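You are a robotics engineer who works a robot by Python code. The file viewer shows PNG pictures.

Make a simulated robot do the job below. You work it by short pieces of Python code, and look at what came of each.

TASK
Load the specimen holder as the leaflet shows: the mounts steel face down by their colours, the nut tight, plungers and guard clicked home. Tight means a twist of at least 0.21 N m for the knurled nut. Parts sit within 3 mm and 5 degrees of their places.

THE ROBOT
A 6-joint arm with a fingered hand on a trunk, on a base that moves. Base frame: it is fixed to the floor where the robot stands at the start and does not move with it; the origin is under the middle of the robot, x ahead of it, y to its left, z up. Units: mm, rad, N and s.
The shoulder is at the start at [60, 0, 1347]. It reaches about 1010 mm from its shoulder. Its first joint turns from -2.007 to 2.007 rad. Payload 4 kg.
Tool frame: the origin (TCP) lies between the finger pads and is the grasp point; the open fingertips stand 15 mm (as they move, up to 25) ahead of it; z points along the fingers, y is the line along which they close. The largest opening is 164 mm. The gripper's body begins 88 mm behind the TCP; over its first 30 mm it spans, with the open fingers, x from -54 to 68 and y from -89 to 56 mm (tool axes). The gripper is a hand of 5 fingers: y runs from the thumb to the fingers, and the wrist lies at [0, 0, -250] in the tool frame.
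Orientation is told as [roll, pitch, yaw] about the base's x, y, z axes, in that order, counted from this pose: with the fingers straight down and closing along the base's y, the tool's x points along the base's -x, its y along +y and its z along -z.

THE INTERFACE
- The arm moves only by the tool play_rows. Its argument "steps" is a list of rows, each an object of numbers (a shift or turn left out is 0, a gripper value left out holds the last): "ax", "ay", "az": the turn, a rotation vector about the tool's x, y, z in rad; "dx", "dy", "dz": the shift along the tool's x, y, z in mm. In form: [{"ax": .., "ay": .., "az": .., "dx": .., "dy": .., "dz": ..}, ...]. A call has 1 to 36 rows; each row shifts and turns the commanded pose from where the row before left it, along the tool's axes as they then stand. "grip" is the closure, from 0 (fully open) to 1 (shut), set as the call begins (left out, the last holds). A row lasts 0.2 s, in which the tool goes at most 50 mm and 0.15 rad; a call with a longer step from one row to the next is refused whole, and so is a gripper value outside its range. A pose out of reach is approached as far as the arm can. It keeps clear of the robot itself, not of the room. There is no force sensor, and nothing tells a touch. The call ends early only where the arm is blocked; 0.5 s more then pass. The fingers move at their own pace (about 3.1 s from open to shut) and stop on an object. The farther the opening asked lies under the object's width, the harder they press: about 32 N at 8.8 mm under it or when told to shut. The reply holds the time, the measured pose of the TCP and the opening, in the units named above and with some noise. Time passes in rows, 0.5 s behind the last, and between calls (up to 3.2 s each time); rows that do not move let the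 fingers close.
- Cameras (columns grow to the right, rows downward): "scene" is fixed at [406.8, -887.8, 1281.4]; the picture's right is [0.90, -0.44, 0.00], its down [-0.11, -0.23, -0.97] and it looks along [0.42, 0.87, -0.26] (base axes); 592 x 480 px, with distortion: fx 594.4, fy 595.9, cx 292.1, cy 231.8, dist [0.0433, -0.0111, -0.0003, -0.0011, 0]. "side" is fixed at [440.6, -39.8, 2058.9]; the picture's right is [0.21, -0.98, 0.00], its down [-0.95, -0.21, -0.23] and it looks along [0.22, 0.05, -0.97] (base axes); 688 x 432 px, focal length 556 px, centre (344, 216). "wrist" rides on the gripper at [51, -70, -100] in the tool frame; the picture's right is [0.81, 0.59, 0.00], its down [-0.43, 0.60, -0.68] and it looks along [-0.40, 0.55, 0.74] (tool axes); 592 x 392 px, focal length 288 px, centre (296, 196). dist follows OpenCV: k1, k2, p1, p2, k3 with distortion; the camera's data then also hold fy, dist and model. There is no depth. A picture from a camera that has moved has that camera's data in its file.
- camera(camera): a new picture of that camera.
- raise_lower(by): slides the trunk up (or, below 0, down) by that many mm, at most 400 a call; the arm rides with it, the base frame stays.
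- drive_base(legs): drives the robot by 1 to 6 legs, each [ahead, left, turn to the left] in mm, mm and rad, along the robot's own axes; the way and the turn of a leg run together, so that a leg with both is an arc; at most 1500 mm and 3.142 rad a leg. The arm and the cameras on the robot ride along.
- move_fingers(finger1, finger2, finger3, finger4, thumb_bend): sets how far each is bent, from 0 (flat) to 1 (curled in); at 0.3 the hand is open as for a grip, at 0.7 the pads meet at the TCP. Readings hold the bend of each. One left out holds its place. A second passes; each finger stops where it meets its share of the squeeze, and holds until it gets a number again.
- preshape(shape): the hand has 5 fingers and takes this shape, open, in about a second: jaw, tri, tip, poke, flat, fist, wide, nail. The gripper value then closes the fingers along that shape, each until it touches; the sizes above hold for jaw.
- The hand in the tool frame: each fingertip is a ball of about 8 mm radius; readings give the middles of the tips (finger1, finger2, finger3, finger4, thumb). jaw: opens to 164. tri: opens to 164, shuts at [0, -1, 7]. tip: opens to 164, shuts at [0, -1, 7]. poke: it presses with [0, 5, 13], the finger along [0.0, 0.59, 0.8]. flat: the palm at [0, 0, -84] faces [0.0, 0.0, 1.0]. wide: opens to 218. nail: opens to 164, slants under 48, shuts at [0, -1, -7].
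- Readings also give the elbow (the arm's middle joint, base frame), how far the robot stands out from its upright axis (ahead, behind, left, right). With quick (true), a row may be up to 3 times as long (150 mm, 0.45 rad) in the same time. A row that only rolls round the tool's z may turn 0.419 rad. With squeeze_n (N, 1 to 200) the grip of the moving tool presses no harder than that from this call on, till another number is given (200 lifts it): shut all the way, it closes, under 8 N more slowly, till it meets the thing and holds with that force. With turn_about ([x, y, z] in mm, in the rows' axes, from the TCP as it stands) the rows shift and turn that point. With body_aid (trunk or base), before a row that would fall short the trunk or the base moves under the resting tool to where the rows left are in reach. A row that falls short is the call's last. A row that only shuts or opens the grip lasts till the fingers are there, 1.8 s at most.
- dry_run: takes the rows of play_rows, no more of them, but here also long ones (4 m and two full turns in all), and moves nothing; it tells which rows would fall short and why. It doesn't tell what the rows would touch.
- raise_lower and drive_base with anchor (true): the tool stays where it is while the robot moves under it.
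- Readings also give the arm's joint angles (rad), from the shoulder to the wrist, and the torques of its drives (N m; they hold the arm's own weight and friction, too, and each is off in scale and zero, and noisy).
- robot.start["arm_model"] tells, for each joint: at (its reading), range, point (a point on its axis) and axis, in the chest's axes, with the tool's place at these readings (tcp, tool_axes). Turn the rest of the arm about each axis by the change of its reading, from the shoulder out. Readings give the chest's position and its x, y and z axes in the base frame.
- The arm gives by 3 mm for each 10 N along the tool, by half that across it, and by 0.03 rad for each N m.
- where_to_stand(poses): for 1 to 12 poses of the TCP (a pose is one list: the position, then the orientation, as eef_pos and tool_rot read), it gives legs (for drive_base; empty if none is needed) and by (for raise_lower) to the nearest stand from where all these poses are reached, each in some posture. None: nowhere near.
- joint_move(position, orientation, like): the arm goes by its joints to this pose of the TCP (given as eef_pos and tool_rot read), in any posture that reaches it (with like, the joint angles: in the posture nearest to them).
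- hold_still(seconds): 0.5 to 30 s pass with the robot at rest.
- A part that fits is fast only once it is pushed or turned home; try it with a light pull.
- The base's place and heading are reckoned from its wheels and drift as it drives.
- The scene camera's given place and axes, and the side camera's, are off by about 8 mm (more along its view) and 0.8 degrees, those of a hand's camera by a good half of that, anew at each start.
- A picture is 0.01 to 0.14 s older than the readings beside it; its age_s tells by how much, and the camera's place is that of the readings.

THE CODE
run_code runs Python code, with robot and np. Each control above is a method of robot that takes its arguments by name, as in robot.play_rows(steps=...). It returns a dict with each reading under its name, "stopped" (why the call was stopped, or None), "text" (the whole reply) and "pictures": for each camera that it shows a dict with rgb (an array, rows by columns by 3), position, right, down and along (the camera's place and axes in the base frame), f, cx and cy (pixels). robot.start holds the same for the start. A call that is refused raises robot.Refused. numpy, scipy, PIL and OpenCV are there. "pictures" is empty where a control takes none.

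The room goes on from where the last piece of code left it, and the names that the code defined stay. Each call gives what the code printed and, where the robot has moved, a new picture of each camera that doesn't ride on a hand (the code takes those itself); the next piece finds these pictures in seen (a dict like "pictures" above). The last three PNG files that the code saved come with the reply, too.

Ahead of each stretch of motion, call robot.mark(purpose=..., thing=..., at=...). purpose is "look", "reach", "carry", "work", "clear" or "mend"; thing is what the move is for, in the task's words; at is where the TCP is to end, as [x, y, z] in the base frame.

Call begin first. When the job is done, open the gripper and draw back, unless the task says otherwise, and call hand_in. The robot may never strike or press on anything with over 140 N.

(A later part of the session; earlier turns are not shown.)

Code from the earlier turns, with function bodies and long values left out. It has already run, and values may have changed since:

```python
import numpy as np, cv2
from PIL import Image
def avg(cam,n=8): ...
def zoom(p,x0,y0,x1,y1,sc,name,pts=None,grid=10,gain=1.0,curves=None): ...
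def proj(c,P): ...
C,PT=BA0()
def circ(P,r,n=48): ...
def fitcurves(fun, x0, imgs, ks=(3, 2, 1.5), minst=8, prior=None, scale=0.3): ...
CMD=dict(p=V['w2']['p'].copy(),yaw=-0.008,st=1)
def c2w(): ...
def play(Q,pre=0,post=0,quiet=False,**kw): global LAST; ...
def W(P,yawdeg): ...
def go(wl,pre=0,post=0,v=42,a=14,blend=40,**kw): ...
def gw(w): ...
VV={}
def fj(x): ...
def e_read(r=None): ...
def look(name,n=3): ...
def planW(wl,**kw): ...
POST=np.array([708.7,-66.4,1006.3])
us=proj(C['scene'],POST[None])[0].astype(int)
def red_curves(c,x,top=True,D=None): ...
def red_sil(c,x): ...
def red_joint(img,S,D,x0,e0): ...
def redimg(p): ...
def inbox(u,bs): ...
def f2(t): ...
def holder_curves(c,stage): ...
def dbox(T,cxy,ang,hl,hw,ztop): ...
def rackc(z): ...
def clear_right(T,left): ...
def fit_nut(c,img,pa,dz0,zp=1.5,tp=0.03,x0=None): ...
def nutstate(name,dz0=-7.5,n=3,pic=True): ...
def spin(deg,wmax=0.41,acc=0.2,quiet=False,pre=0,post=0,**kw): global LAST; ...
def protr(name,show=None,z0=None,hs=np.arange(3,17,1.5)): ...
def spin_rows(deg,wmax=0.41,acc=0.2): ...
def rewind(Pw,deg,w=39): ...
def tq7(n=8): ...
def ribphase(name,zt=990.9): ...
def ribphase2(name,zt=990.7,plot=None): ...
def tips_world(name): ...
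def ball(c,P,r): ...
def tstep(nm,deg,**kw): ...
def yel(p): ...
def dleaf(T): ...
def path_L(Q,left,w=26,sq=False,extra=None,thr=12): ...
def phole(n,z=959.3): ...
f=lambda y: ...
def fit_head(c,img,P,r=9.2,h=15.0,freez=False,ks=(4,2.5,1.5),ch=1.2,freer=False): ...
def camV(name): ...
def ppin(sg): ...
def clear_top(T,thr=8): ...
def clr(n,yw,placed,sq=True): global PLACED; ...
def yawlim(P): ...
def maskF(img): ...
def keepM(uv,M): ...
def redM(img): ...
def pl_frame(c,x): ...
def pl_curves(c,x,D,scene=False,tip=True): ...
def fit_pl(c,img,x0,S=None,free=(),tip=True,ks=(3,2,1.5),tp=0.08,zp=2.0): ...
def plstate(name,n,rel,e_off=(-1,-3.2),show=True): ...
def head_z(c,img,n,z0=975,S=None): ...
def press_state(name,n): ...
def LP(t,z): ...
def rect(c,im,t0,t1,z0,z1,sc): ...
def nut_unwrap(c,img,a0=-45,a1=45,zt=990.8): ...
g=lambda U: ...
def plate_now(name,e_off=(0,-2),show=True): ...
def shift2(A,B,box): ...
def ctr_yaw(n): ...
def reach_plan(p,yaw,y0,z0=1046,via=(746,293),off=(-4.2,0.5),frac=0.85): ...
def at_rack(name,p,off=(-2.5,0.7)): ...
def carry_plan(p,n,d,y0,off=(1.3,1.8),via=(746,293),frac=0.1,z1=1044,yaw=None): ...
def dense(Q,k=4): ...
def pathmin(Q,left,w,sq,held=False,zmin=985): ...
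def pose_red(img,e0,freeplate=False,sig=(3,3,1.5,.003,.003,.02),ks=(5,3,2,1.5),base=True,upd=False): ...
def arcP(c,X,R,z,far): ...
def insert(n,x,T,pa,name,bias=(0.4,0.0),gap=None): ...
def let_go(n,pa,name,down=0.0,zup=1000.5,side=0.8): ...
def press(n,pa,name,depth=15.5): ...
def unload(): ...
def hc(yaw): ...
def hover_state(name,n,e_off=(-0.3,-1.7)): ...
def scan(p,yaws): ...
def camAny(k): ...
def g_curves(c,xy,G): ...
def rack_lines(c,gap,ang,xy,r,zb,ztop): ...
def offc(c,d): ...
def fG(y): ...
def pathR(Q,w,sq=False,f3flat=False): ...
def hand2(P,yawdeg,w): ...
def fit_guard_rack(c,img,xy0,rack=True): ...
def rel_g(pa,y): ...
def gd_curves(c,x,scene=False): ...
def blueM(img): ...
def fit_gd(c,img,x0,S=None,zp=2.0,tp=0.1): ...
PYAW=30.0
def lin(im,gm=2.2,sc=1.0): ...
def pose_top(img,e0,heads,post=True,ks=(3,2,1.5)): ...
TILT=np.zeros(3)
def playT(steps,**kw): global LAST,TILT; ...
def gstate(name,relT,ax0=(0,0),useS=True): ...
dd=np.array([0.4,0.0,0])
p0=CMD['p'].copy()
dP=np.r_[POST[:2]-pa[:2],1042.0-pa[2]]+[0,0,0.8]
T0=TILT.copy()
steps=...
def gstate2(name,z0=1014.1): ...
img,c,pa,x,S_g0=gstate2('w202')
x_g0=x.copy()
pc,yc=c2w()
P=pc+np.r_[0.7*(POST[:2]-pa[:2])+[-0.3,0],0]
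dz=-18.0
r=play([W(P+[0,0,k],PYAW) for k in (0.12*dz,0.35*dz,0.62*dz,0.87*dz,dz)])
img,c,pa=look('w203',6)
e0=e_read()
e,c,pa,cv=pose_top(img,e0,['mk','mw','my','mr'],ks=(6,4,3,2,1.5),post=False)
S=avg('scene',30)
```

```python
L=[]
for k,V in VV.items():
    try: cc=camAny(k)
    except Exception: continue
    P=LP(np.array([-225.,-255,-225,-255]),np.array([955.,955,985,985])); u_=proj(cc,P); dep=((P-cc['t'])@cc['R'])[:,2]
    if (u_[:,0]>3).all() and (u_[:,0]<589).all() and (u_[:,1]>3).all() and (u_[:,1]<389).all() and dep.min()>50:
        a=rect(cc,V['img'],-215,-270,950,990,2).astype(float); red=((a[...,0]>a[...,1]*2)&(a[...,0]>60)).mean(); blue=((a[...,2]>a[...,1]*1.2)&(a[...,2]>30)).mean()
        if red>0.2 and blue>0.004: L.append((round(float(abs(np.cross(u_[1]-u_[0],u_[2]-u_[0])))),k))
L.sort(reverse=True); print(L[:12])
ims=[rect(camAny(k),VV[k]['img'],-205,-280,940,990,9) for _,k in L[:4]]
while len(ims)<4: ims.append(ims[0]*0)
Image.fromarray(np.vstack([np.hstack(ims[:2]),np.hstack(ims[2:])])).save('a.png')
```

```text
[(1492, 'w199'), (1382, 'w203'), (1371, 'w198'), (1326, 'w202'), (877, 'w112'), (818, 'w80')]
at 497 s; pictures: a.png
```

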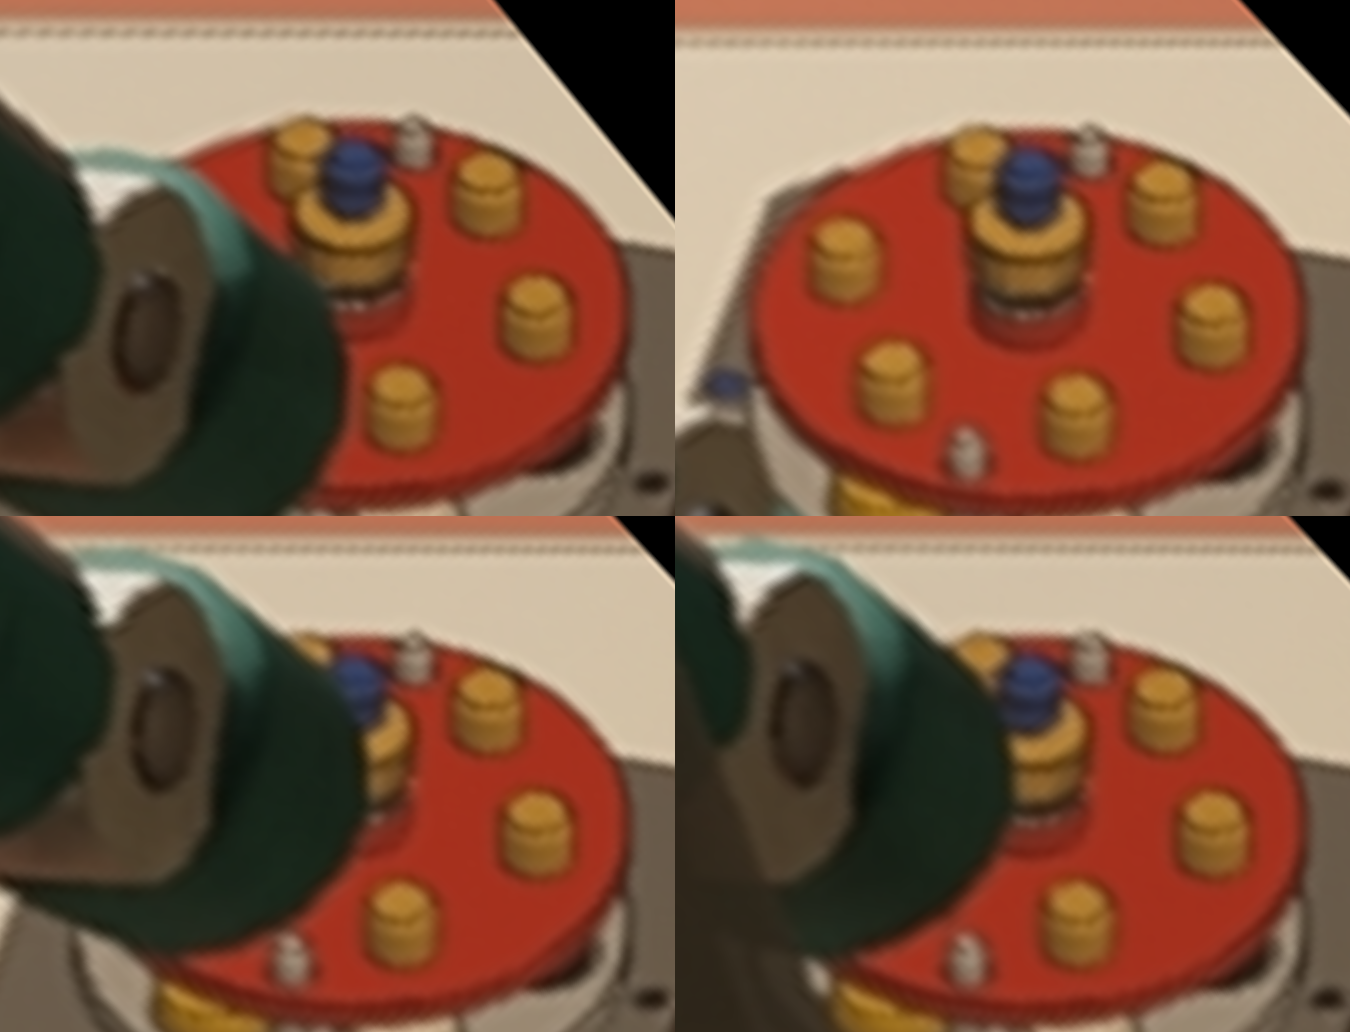

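```python
pc,yc=c2w()
r=play([W(pc+[0,0,-2],PYAW),W(pc+[0,0,-4],PYAW)]); print(r['fingertips'])
S=avg('scene',30); print(S['rgb'][244:266,229:232].astype(float).mean(1)[:,0].round().astype(int))
pc,yc=c2w(); u_=1040.5-pc[2]
robot.mark(purpose='clear',thing='blue guard',at=[float(POST[0]),float(POST[1]),1041.])
r=play([W(pc+[0,0,k*u_],PYAW) for k in (0.3,0.72,1)],quiet=True)
pc,yc=c2w(); r=play([W(pc,PYAW)],grip=gw(26),squeeze_n=6); print(r['fingertips'])
img,c,pa,x,S_g1=gstate2('w204')
for q in (S_g0,S_g1): print(q['rgb'][244:266,231:236].astype(float).mean(1)[:,2].round().astype(int))
print(shift2(S_g0,S_g1,(226,250,241,260)))
```

```text
t 497.9 rows 2 cmd(w) [ 707.2  -65.8 1020.4] 30.0 read-cmd [-0.   2.2 12.1] [-0.001 -0.01 ] 0.001 w 0.0 tq [0.37, 1.25, 0.38, 2.21, -0.29, -0.58, 0.23]
[[99.0, -31.9, 0.2], [7.5, 4.7, 6.9], [-4.2, 3.4, 10.5], [-98.2, -31.3, 0.1], [0.4, -3.7, 5.6]]
[ 10  11  12  12  11   9   7  16  22  23  26  24  24  25  34  80 135 143
 124 109  96  65]
t 500.1 rows 1 cmd(w) [ 707.2  -65.8 1040.5] 30.0 read-cmd [-2.   1.2 -1.8] [-0.001  0.001] -0.0 w 26.3 tq [0.29, -12.93, 0.5, -5.92, -0.12, -0.16, 0.19]
[[112.0, -37.6, -11.0], [11.9, 17.3, 6.3], [-12.1, 16.4, 7.4], [-112.8, -36.4, -11.2], [0.0, -21.6, 6.4]]
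pose [-0.49 -0.83 -1.71] [-0.001   0.0038 -0.0059] [-1.2   0.21] 0.21 279
top [ 708.53  -65.65 1012.43] axis [-0.003  0.032] bottom [708.58 -66.16 996.41] 0.15 99
   top-post [-0.17  0.75  6.13] pa-post [-2.01 -0.27 32.49]
top [ 708.49  -66.83 1014.38] axis [-0.007  0.024] bottom [708.59 -67.22 998.35] 0.2 139
   top-post [-0.21 -0.43  8.08] pa-post [-2.01 -0.27 32.49]
[ 83 122 134 138 127 124  94  75  51  32  30  26  24  23  20  15  15  16
  11  13  15  16]
[ 90 126 136 139 127 123  88  69  48  31  29  25  23  22  20  15  14  15
  10  15  14  16]
(array([ 0.02, -0.08], dtype=float32), 0.998)
at 500 s; pictures: scene, side, a.png, s.png
```

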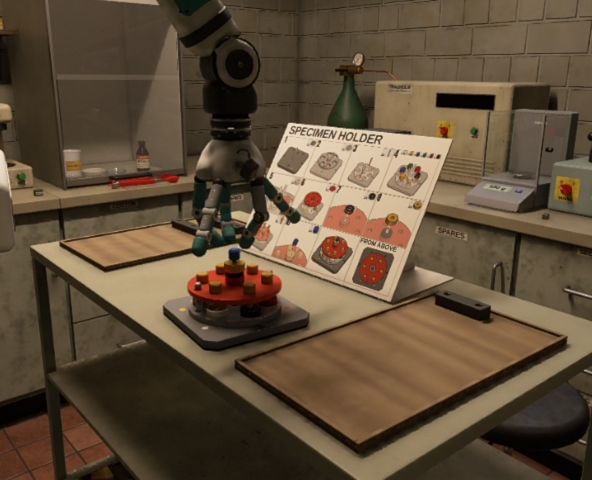

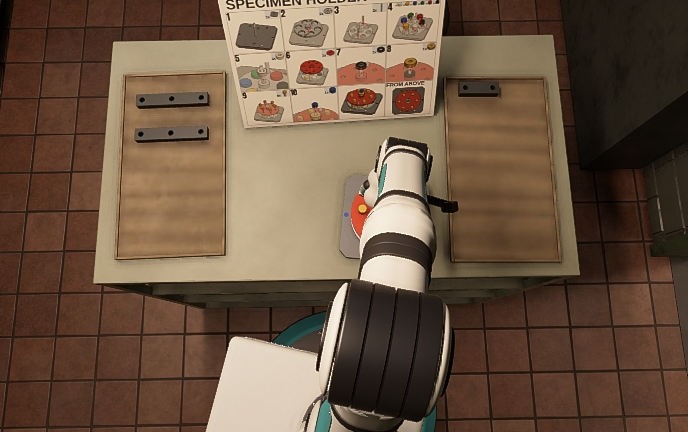

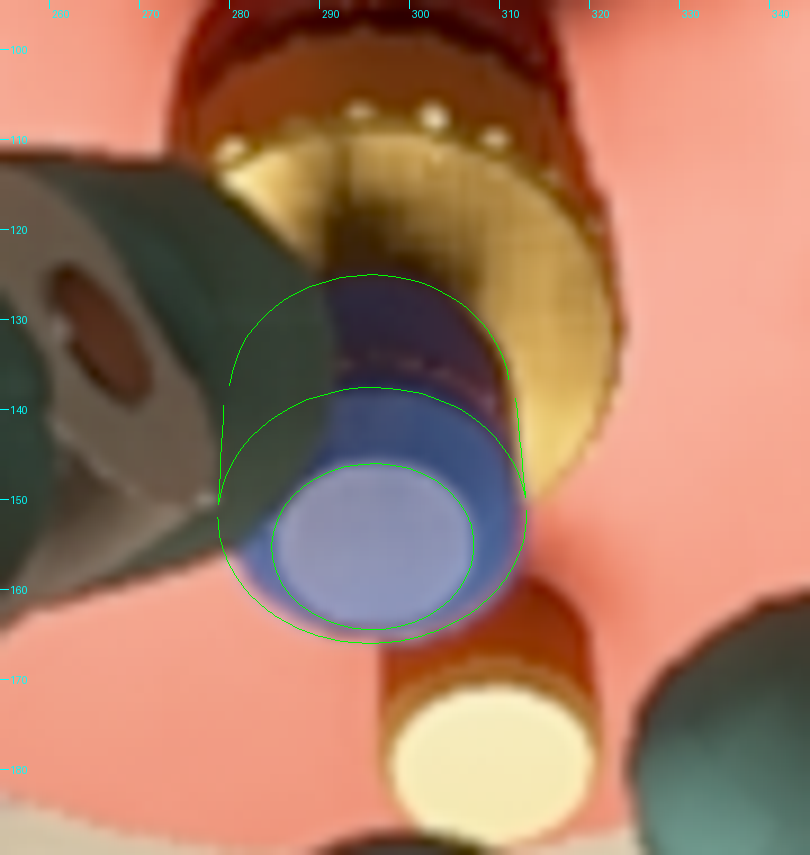

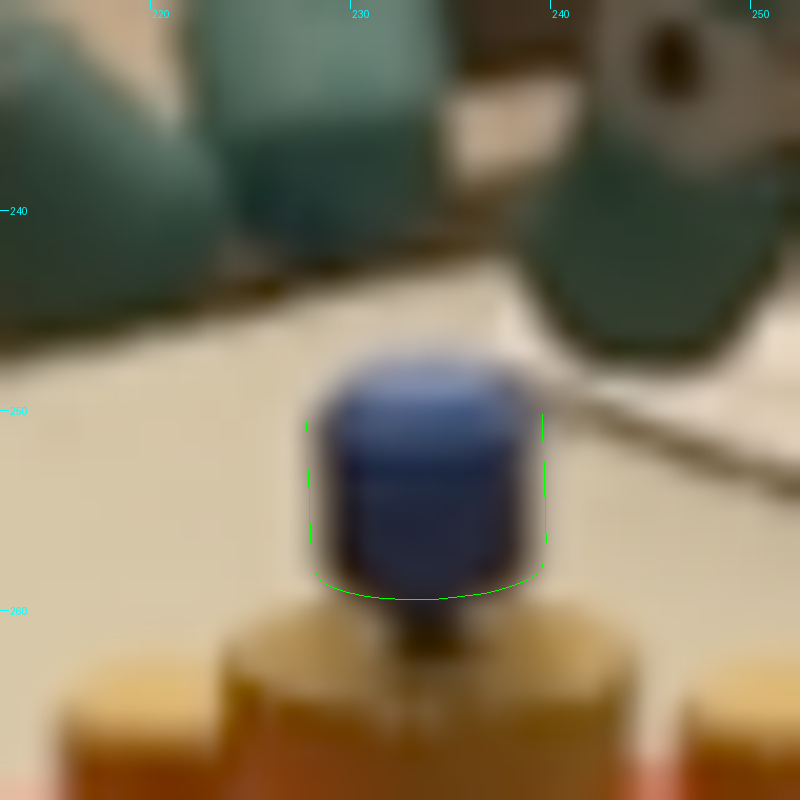

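```python
pc,yc=c2w(); d=np.r_[x[:2]-hc(PYAW)[:2]-pa[:2],0]; dz=(1014.2+5.8)-pa[2]
robot.mark(purpose='work',thing='blue guard',at=[float(POST[0]),float(POST[1]),1020.])
r=go([[*(pc+d)[:2],pc[2]-4,PYAW],[*(pc+d)[:2],pc[2]+dz,PYAW]],v=7,a=4,blend=1.5)
def gq(name):
    img,c,pa=look(name,8); e0=e_read(); e0[:2]+=(0,-0.8); e0[2]+=1.0; e0[3:5]=[0.0,0.003]; e0[5]=-0.006
    e,c,pa,cv=pose_top(img,e0,['mk','mw','my','mr'],ks=(5,3,2,1.5),post=False); VV[name]['e']=e
    H=np.r_[708.5,-66.8,1014.3]; f=lambda y:[(0,proj(c,circ([y[0],H[1],y[1]],5.6,40)),None,None)]
    y,inf=fitcurves(f,[H[0],H[2]],[img],ks=(5,3,2,1.5),minst=4); S=avg('scene',24)
    print('   pa-post',(pa-POST).round(2),'guard top x,z',y.round(2),inf['med'],'scene shift',shift2(S_g1,S,(230,252,237,262)))
    zoom(img,245,105,365,215,7,'a.png',gain=1.5,curves=[f(y)[0][1]]); zoom(S,us[0]-20,us[1]-22,us[0]+20,us[1]+18,18,'s.png',gain=1.6)
    return pa,y
pa,y=gq('w205')
pc,yc=c2w(); d=np.r_[np.clip(np.r_[708.5,-66.8]-hc(PYAW)[:2]-pa[:2],-2,2)*0.7,0]
r=play([W(pc+d,PYAW)],post=1,grip=1.0,squeeze_n=6); print(r['fingertips'])
pa,y=gq('w206')
```

```text
t 501.4 rows 5 cmd(w) [ 708.6  -66.2 1021.7] 30.0 read-cmd [-0.9  0.7  0.4] [-0.001  0.001] -0.0 w 26.9 tq [0.14, -13.39, 0.61, -5.69, -0.17, -0.22, 0.22]
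pose [ 0.6  -1.01 -0.25] [ 0.0004  0.0029 -0.008 ] [0. 0.] 0.17 218
   pa-post [ 0.53 -0.81 15.16] guard top x,z [ 708.26 1013.76] 0.2 scene shift (array([ 0.14, -0.01], dtype=float32), 0.982)
t 502.7 rows 2 cmd(w) [ 707.9  -66.1 1021.7] 30.0 read-cmd [-1.7  0.7 -0.8] [-0.001  0.001] -0.0 w 13.8 tq [0.81, -14.01, 0.52, -5.94, -0.13, -0.24, 0.16]
[[107.5, -35.0, -5.5], [9.0, 12.6, 6.5], [-9.0, 12.4, 6.7], [-106.2, -33.7, -4.9], [-0.3, -14.5, 6.7]]
pose [ 0.01 -0.45 -1.07] [-0.0001  0.0032 -0.0078] [0. 0.] 0.17 234
   pa-post [-0.81 -0.11 14.34] guard top x,z [ 708.2  1013.88] 0.17 scene shift (array([-0.3 ,  0.13], dtype=float32), 0.833)
at 503 s; pictures: scene, side, a.png, s.png
```

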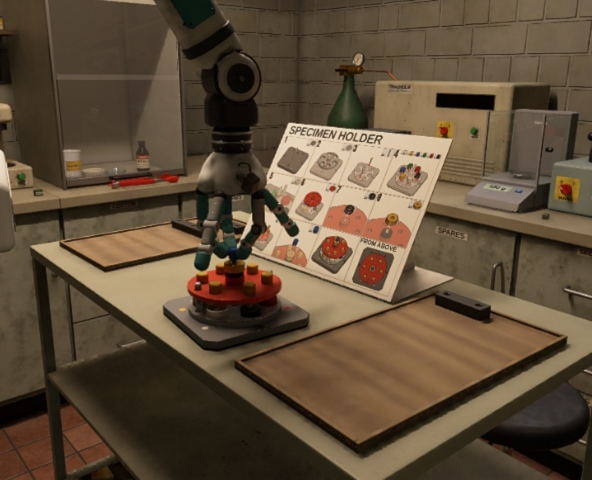

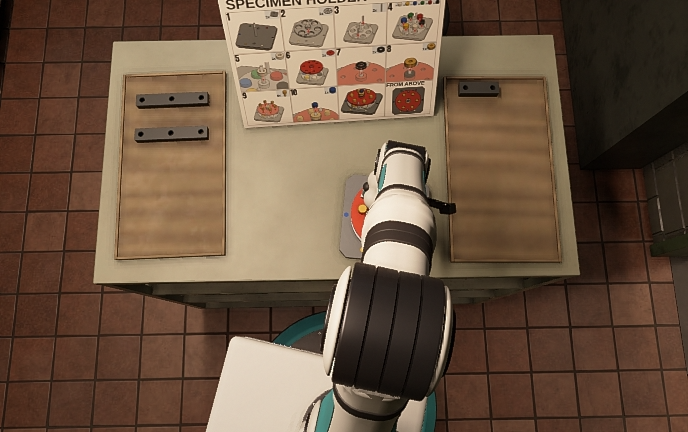

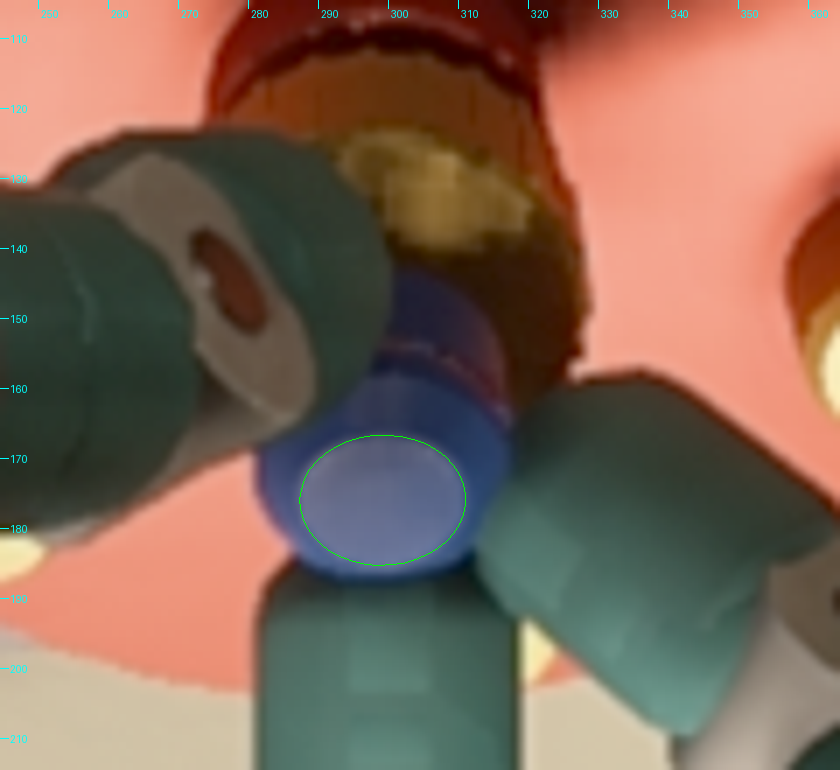

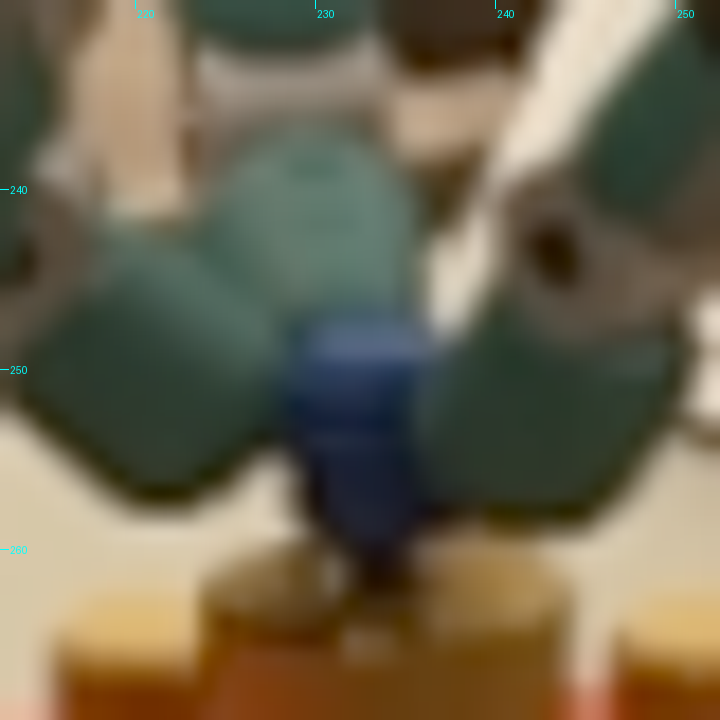

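```python
pc,yc=c2w()
r=play([W(pc+[0,0,0.9],PYAW),W(pc+[0,0,1.8],PYAW)]); print(r['fingertips'])
pa,y=gq('w207')
```

```text
t 503.6 rows 2 cmd(w) [ 707.9  -66.1 1023.5] 30.0 read-cmd [-1.4  0.6 -2.1] [-0.001  0.003] -0.0 w 13.8 tq [1.15, -15.34, 0.5, -7.2, -0.36, -0.54, 0.2]
[[91.5, -30.4, 3.6], [9.2, 11.9, 6.7], [-8.8, 12.6, 7.2], [-93.0, -30.3, 3.0], [-0.3, -14.5, 6.7]]
pose [ 0.27 -0.66 -2.19] [-0.0004  0.0035 -0.0075] [0. 0.] 0.19 240
   pa-post [-0.55 -0.31 15.02] guard top x,z [ 708.29 1013.9 ] 0.24 scene shift (array([-0.2 ,  0.05], dtype=float32), 0.887)
at 504 s; pictures: scene, side, a.png, s.png
```

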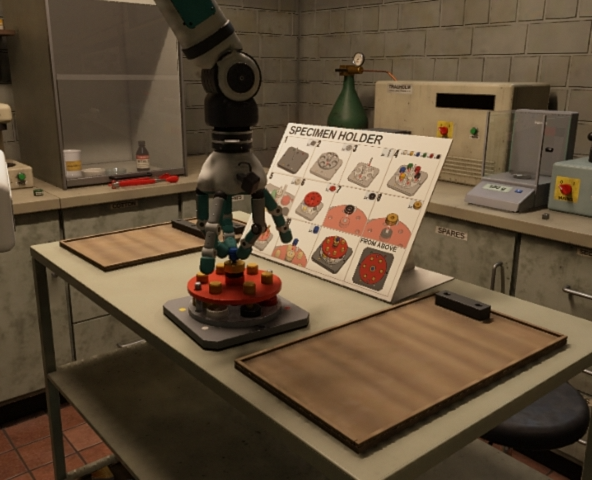

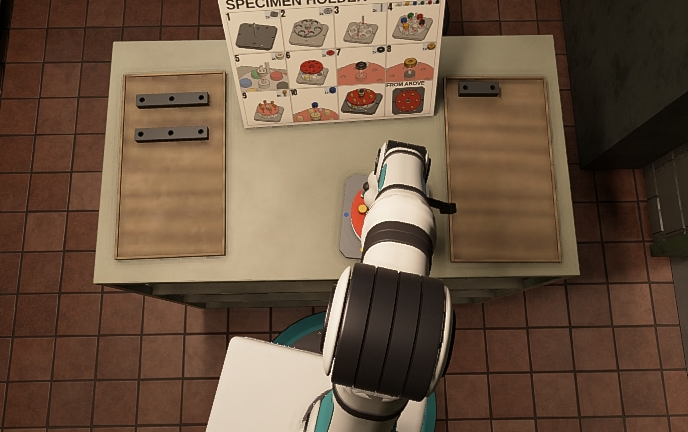

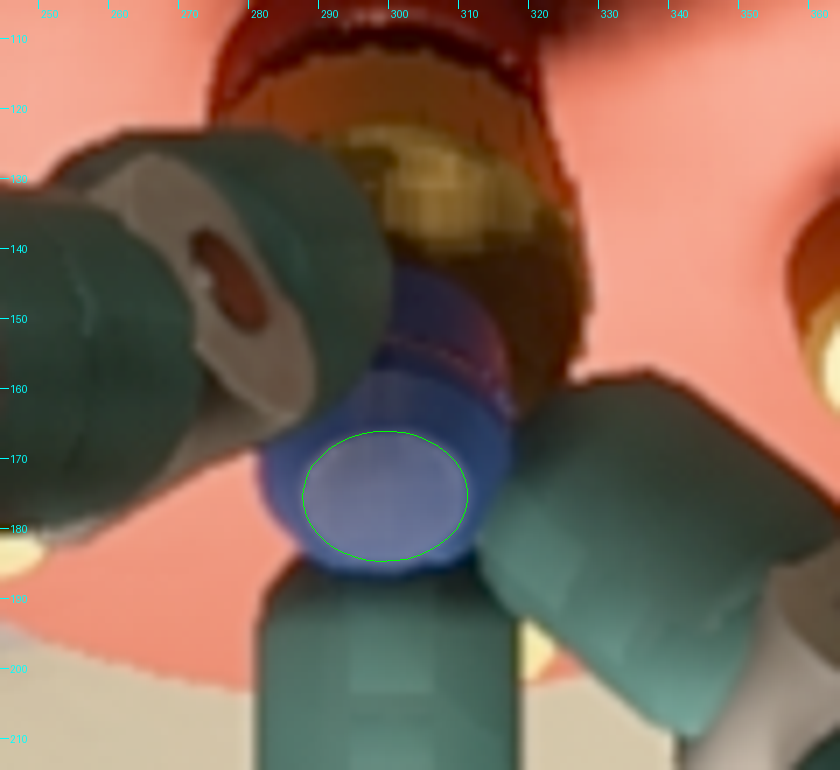

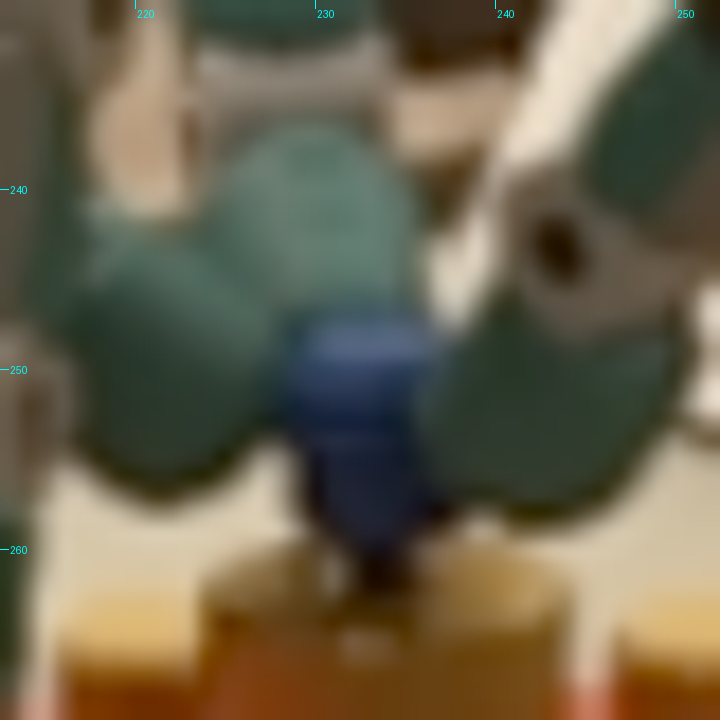

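```python
pc,yc=c2w()
Q=planW([[pc[0],pc[1],1085,PYAW],[650,-265,1150,PYAW-25]],v=36,a=8,blend=[28])
cur=np.r_[CMD['p'],CMD['yaw']]; d0=cur+[0,0,-1.6,0]
o=pathR(Q[2:],100,False)
robot.mark(purpose='clear',thing='blue guard',at=[650.,-265.,1150.])
r=play([d0,d0,cur+[0,0,0.5,0]]+list(Q),grip=0.0); print(r['bend'],r['grip_width'])
S=avg('scene',40); D=avg('side',30)
zoom(S,160,235,315,355,8,'s.png',gain=1.45)
u=proj(C['side'],POST[None])[0].astype(int); zoom(D,u[0]-58,u[1]-48,u[0]+52,u[1]+62,8,'d.png',gain=1.3)
img,c,pa=look('w208',8); Image.fromarray(img['rgb']).resize((1184,784),Image.BICUBIC).save('w.png')
```

```text
{}
t 507.2 rows 15 cmd(w) [ 650. -265. 1150.] 5.0 read-cmd [0.9 0.8 1.3] [-0.002 -0.003] 0.006 w 163.9 tq [-0.13, -10.35, 0.38, -7.5, -0.23, -0.18, 0.25]
[0.0, 0.3, 0.3, 0.0, 0.3] 163.9
at 507 s; pictures: scene, side, s.png, d.png, w.png
```

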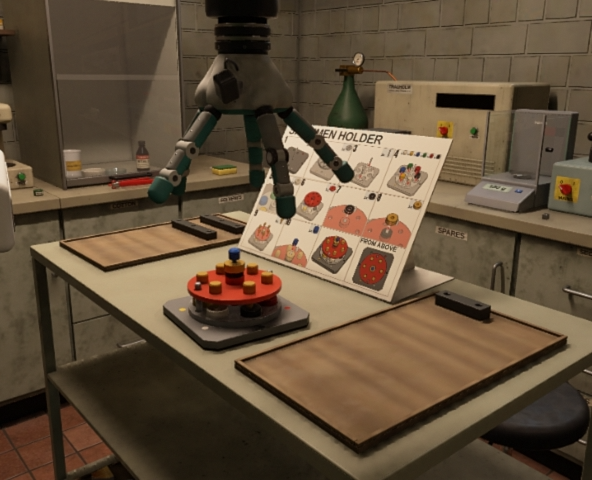

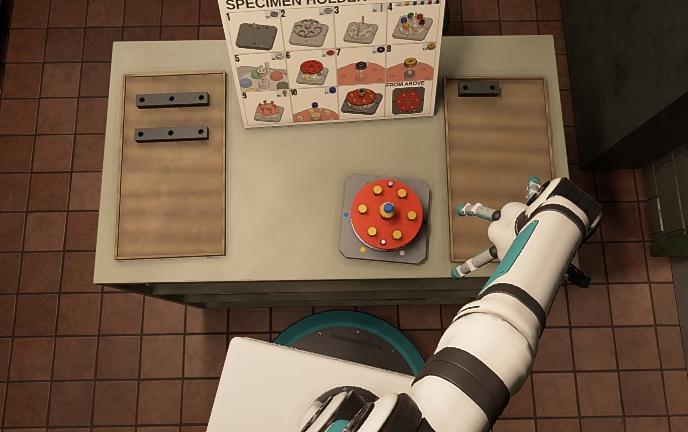

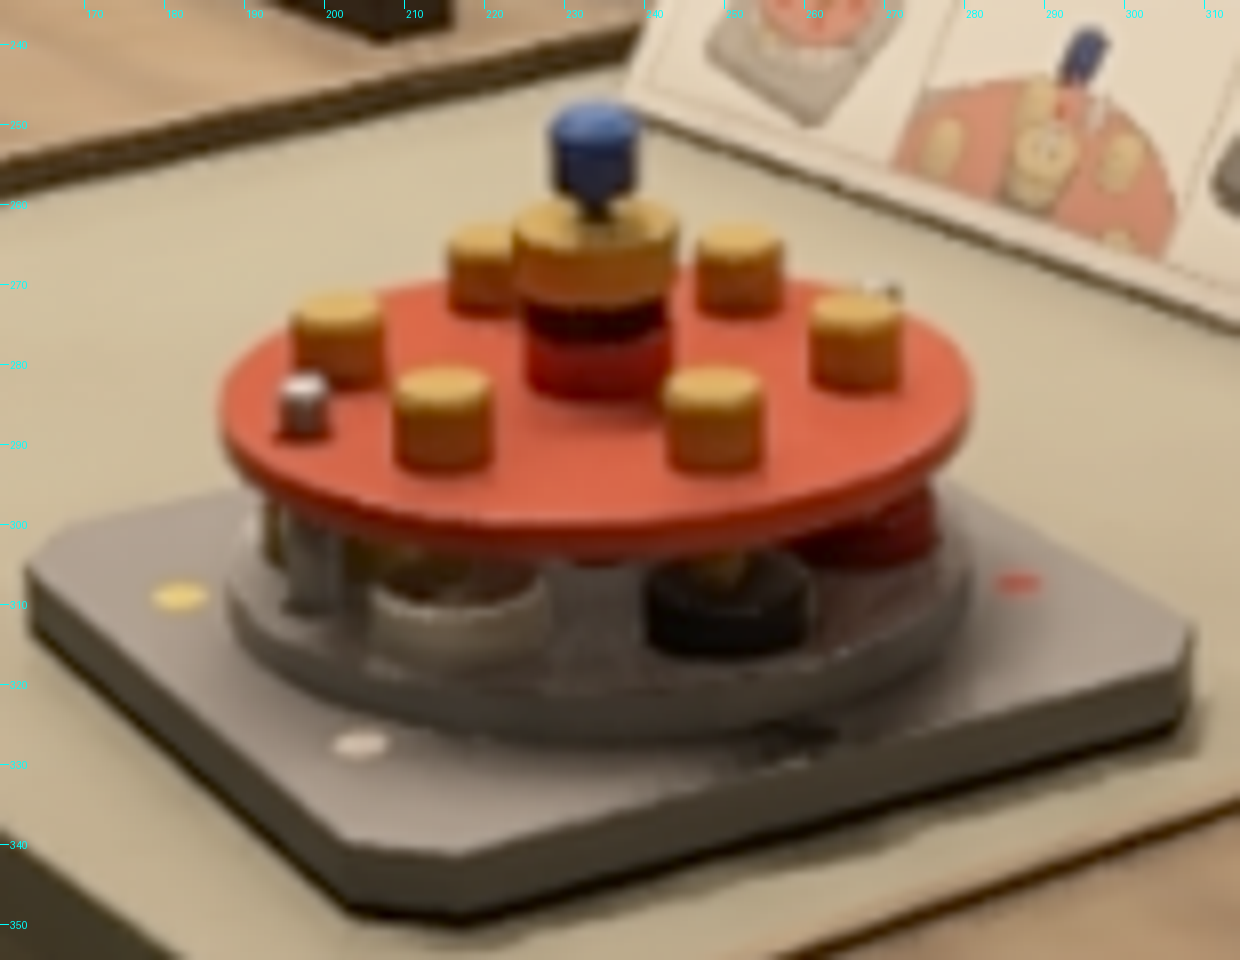

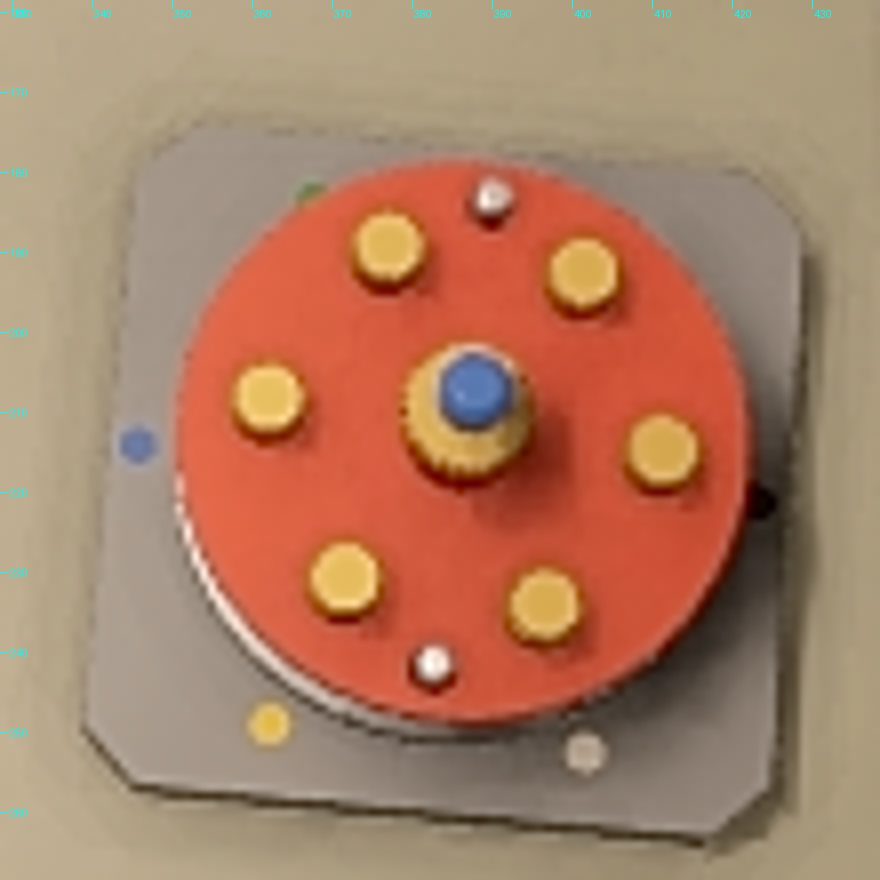

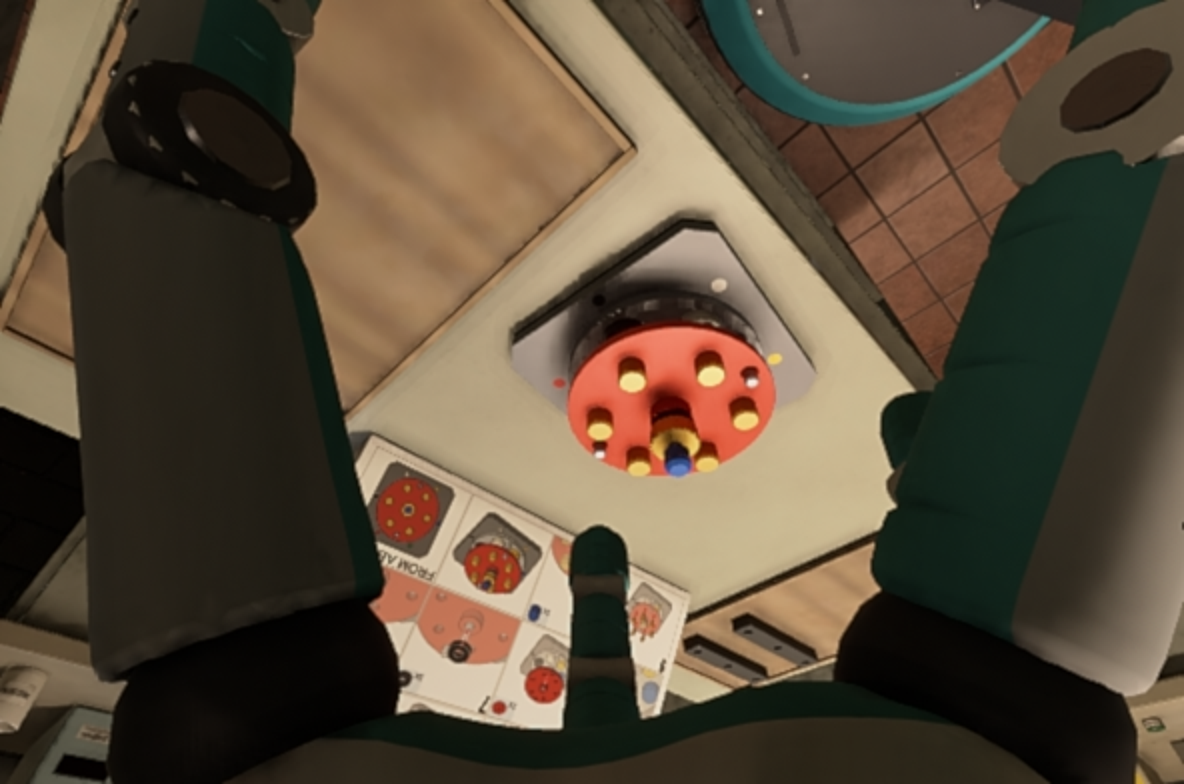

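```python
from PIL import Image
for c in ['scene','side','wrist']:
    r = robot.camera(camera=c)
    im = r['pictures'][c]['rgb']
    I = Image.fromarray(np.asarray(im).astype('uint8'))
    I = I.resize((I.width*2, I.height*2), Image.LANCZOS)
    I.save(f'final_{c}.png')
print(r['text'][:1200])
```

```text
taken
at 507 s; pictures: final_scene.png, final_side.png, final_wrist.png
```

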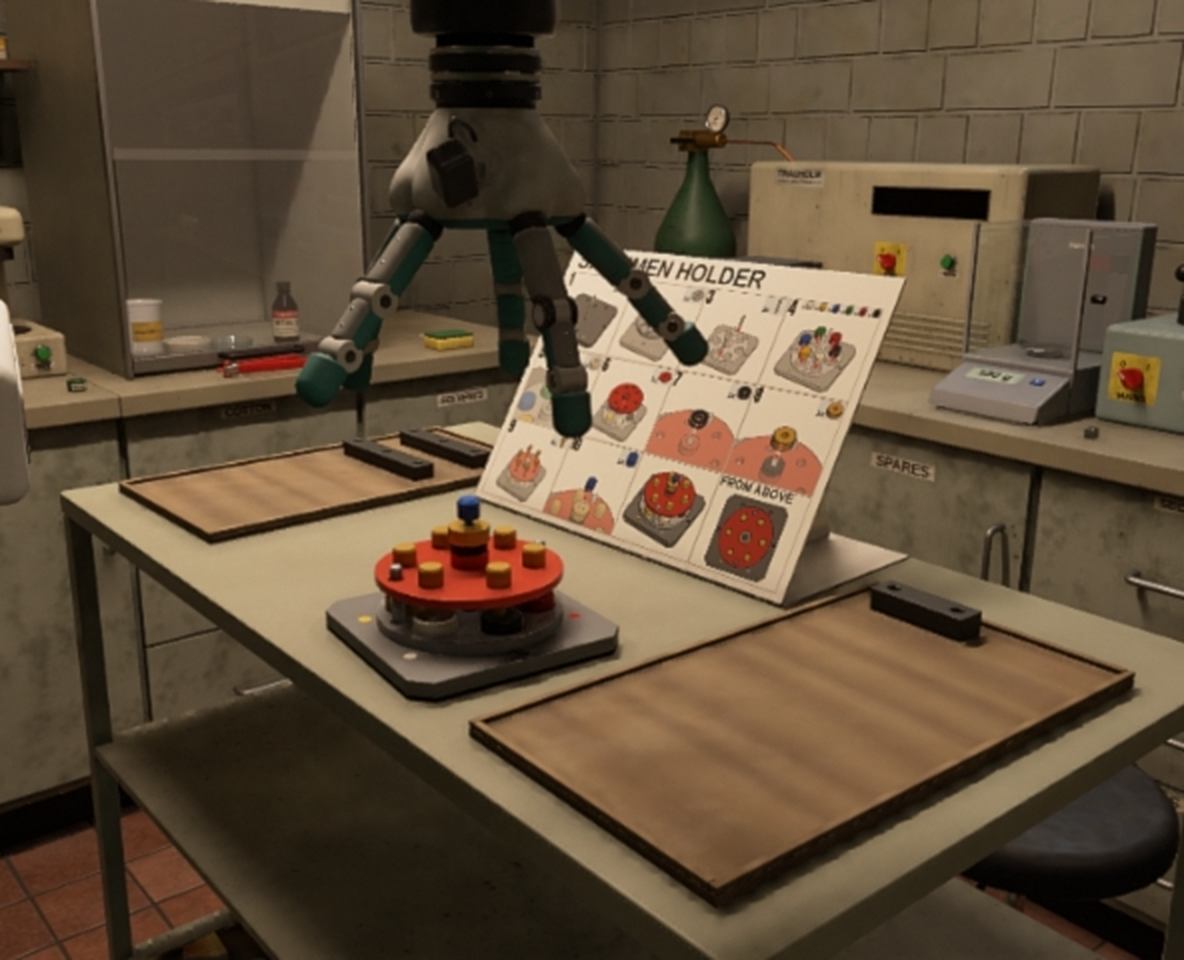

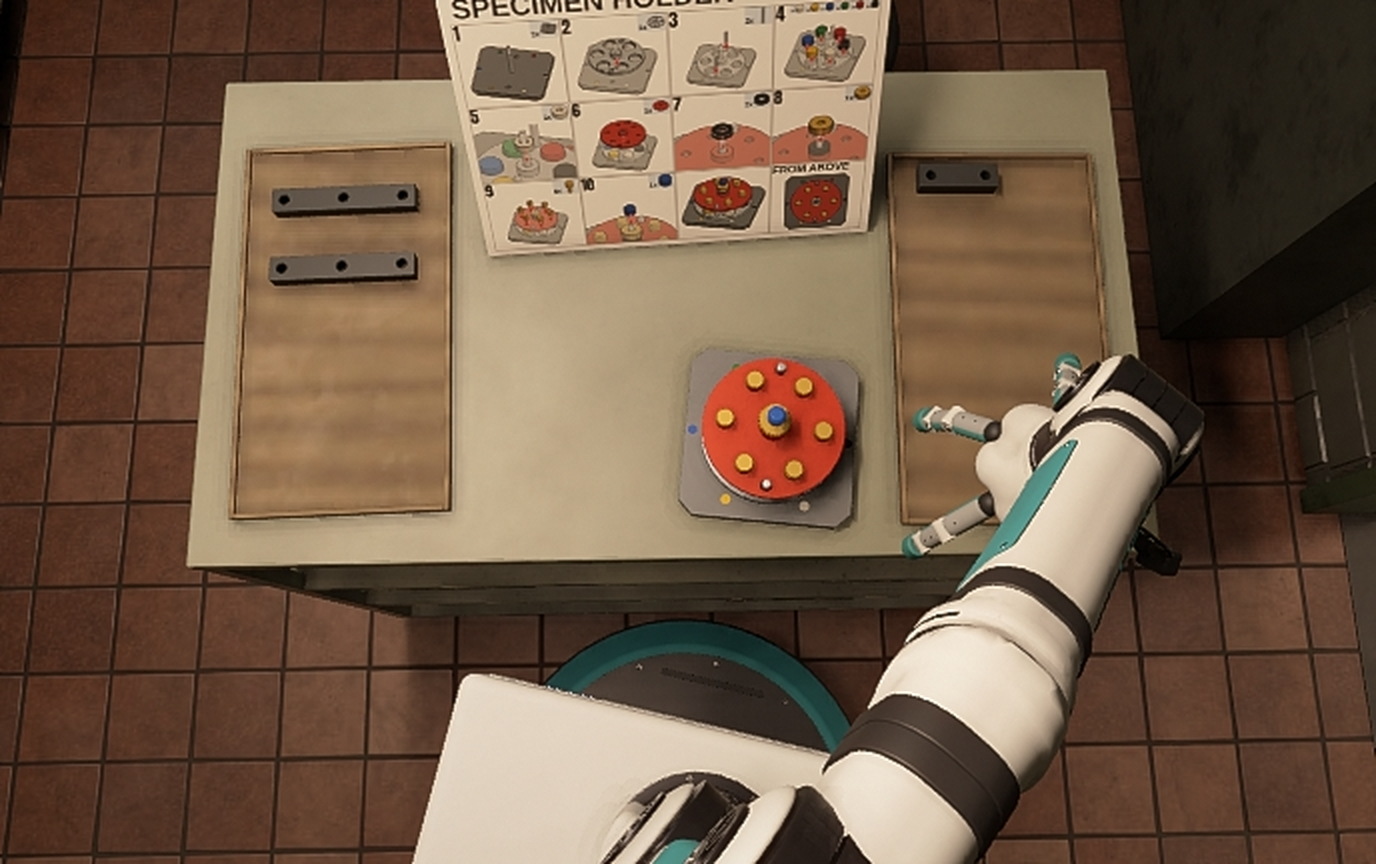

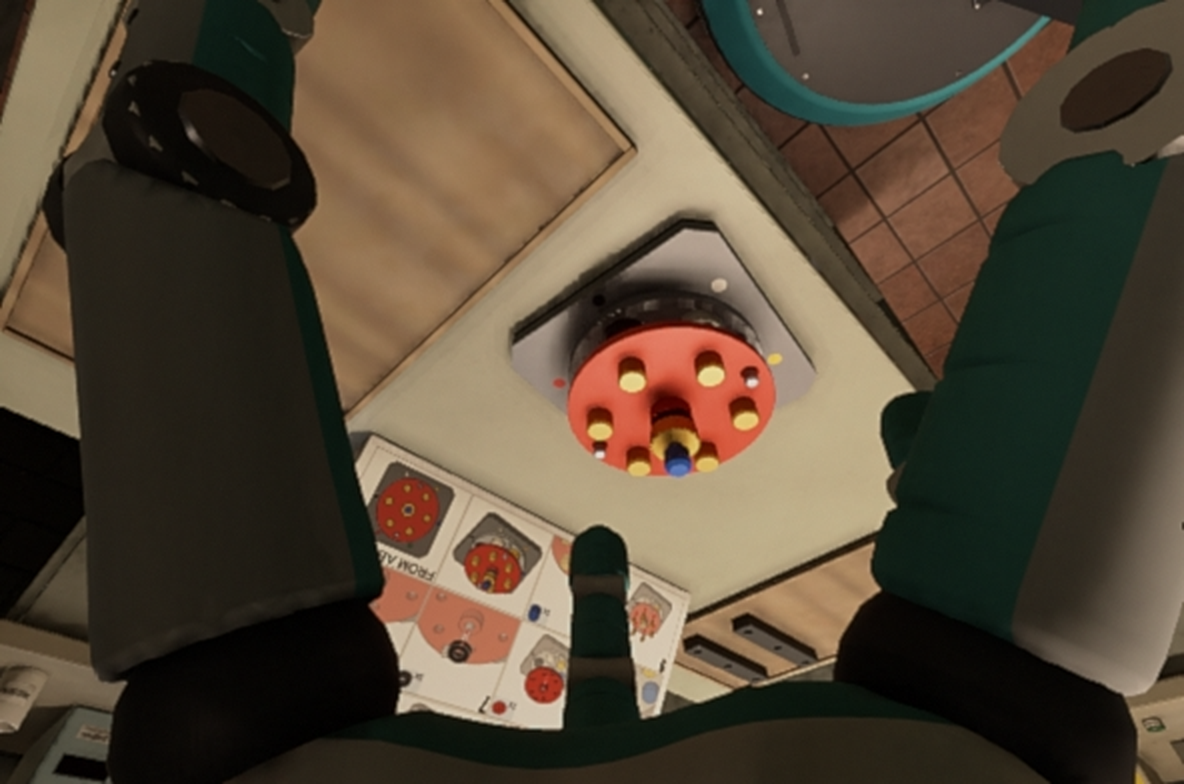

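Request:
hand_in()

```text
Handed in.
```

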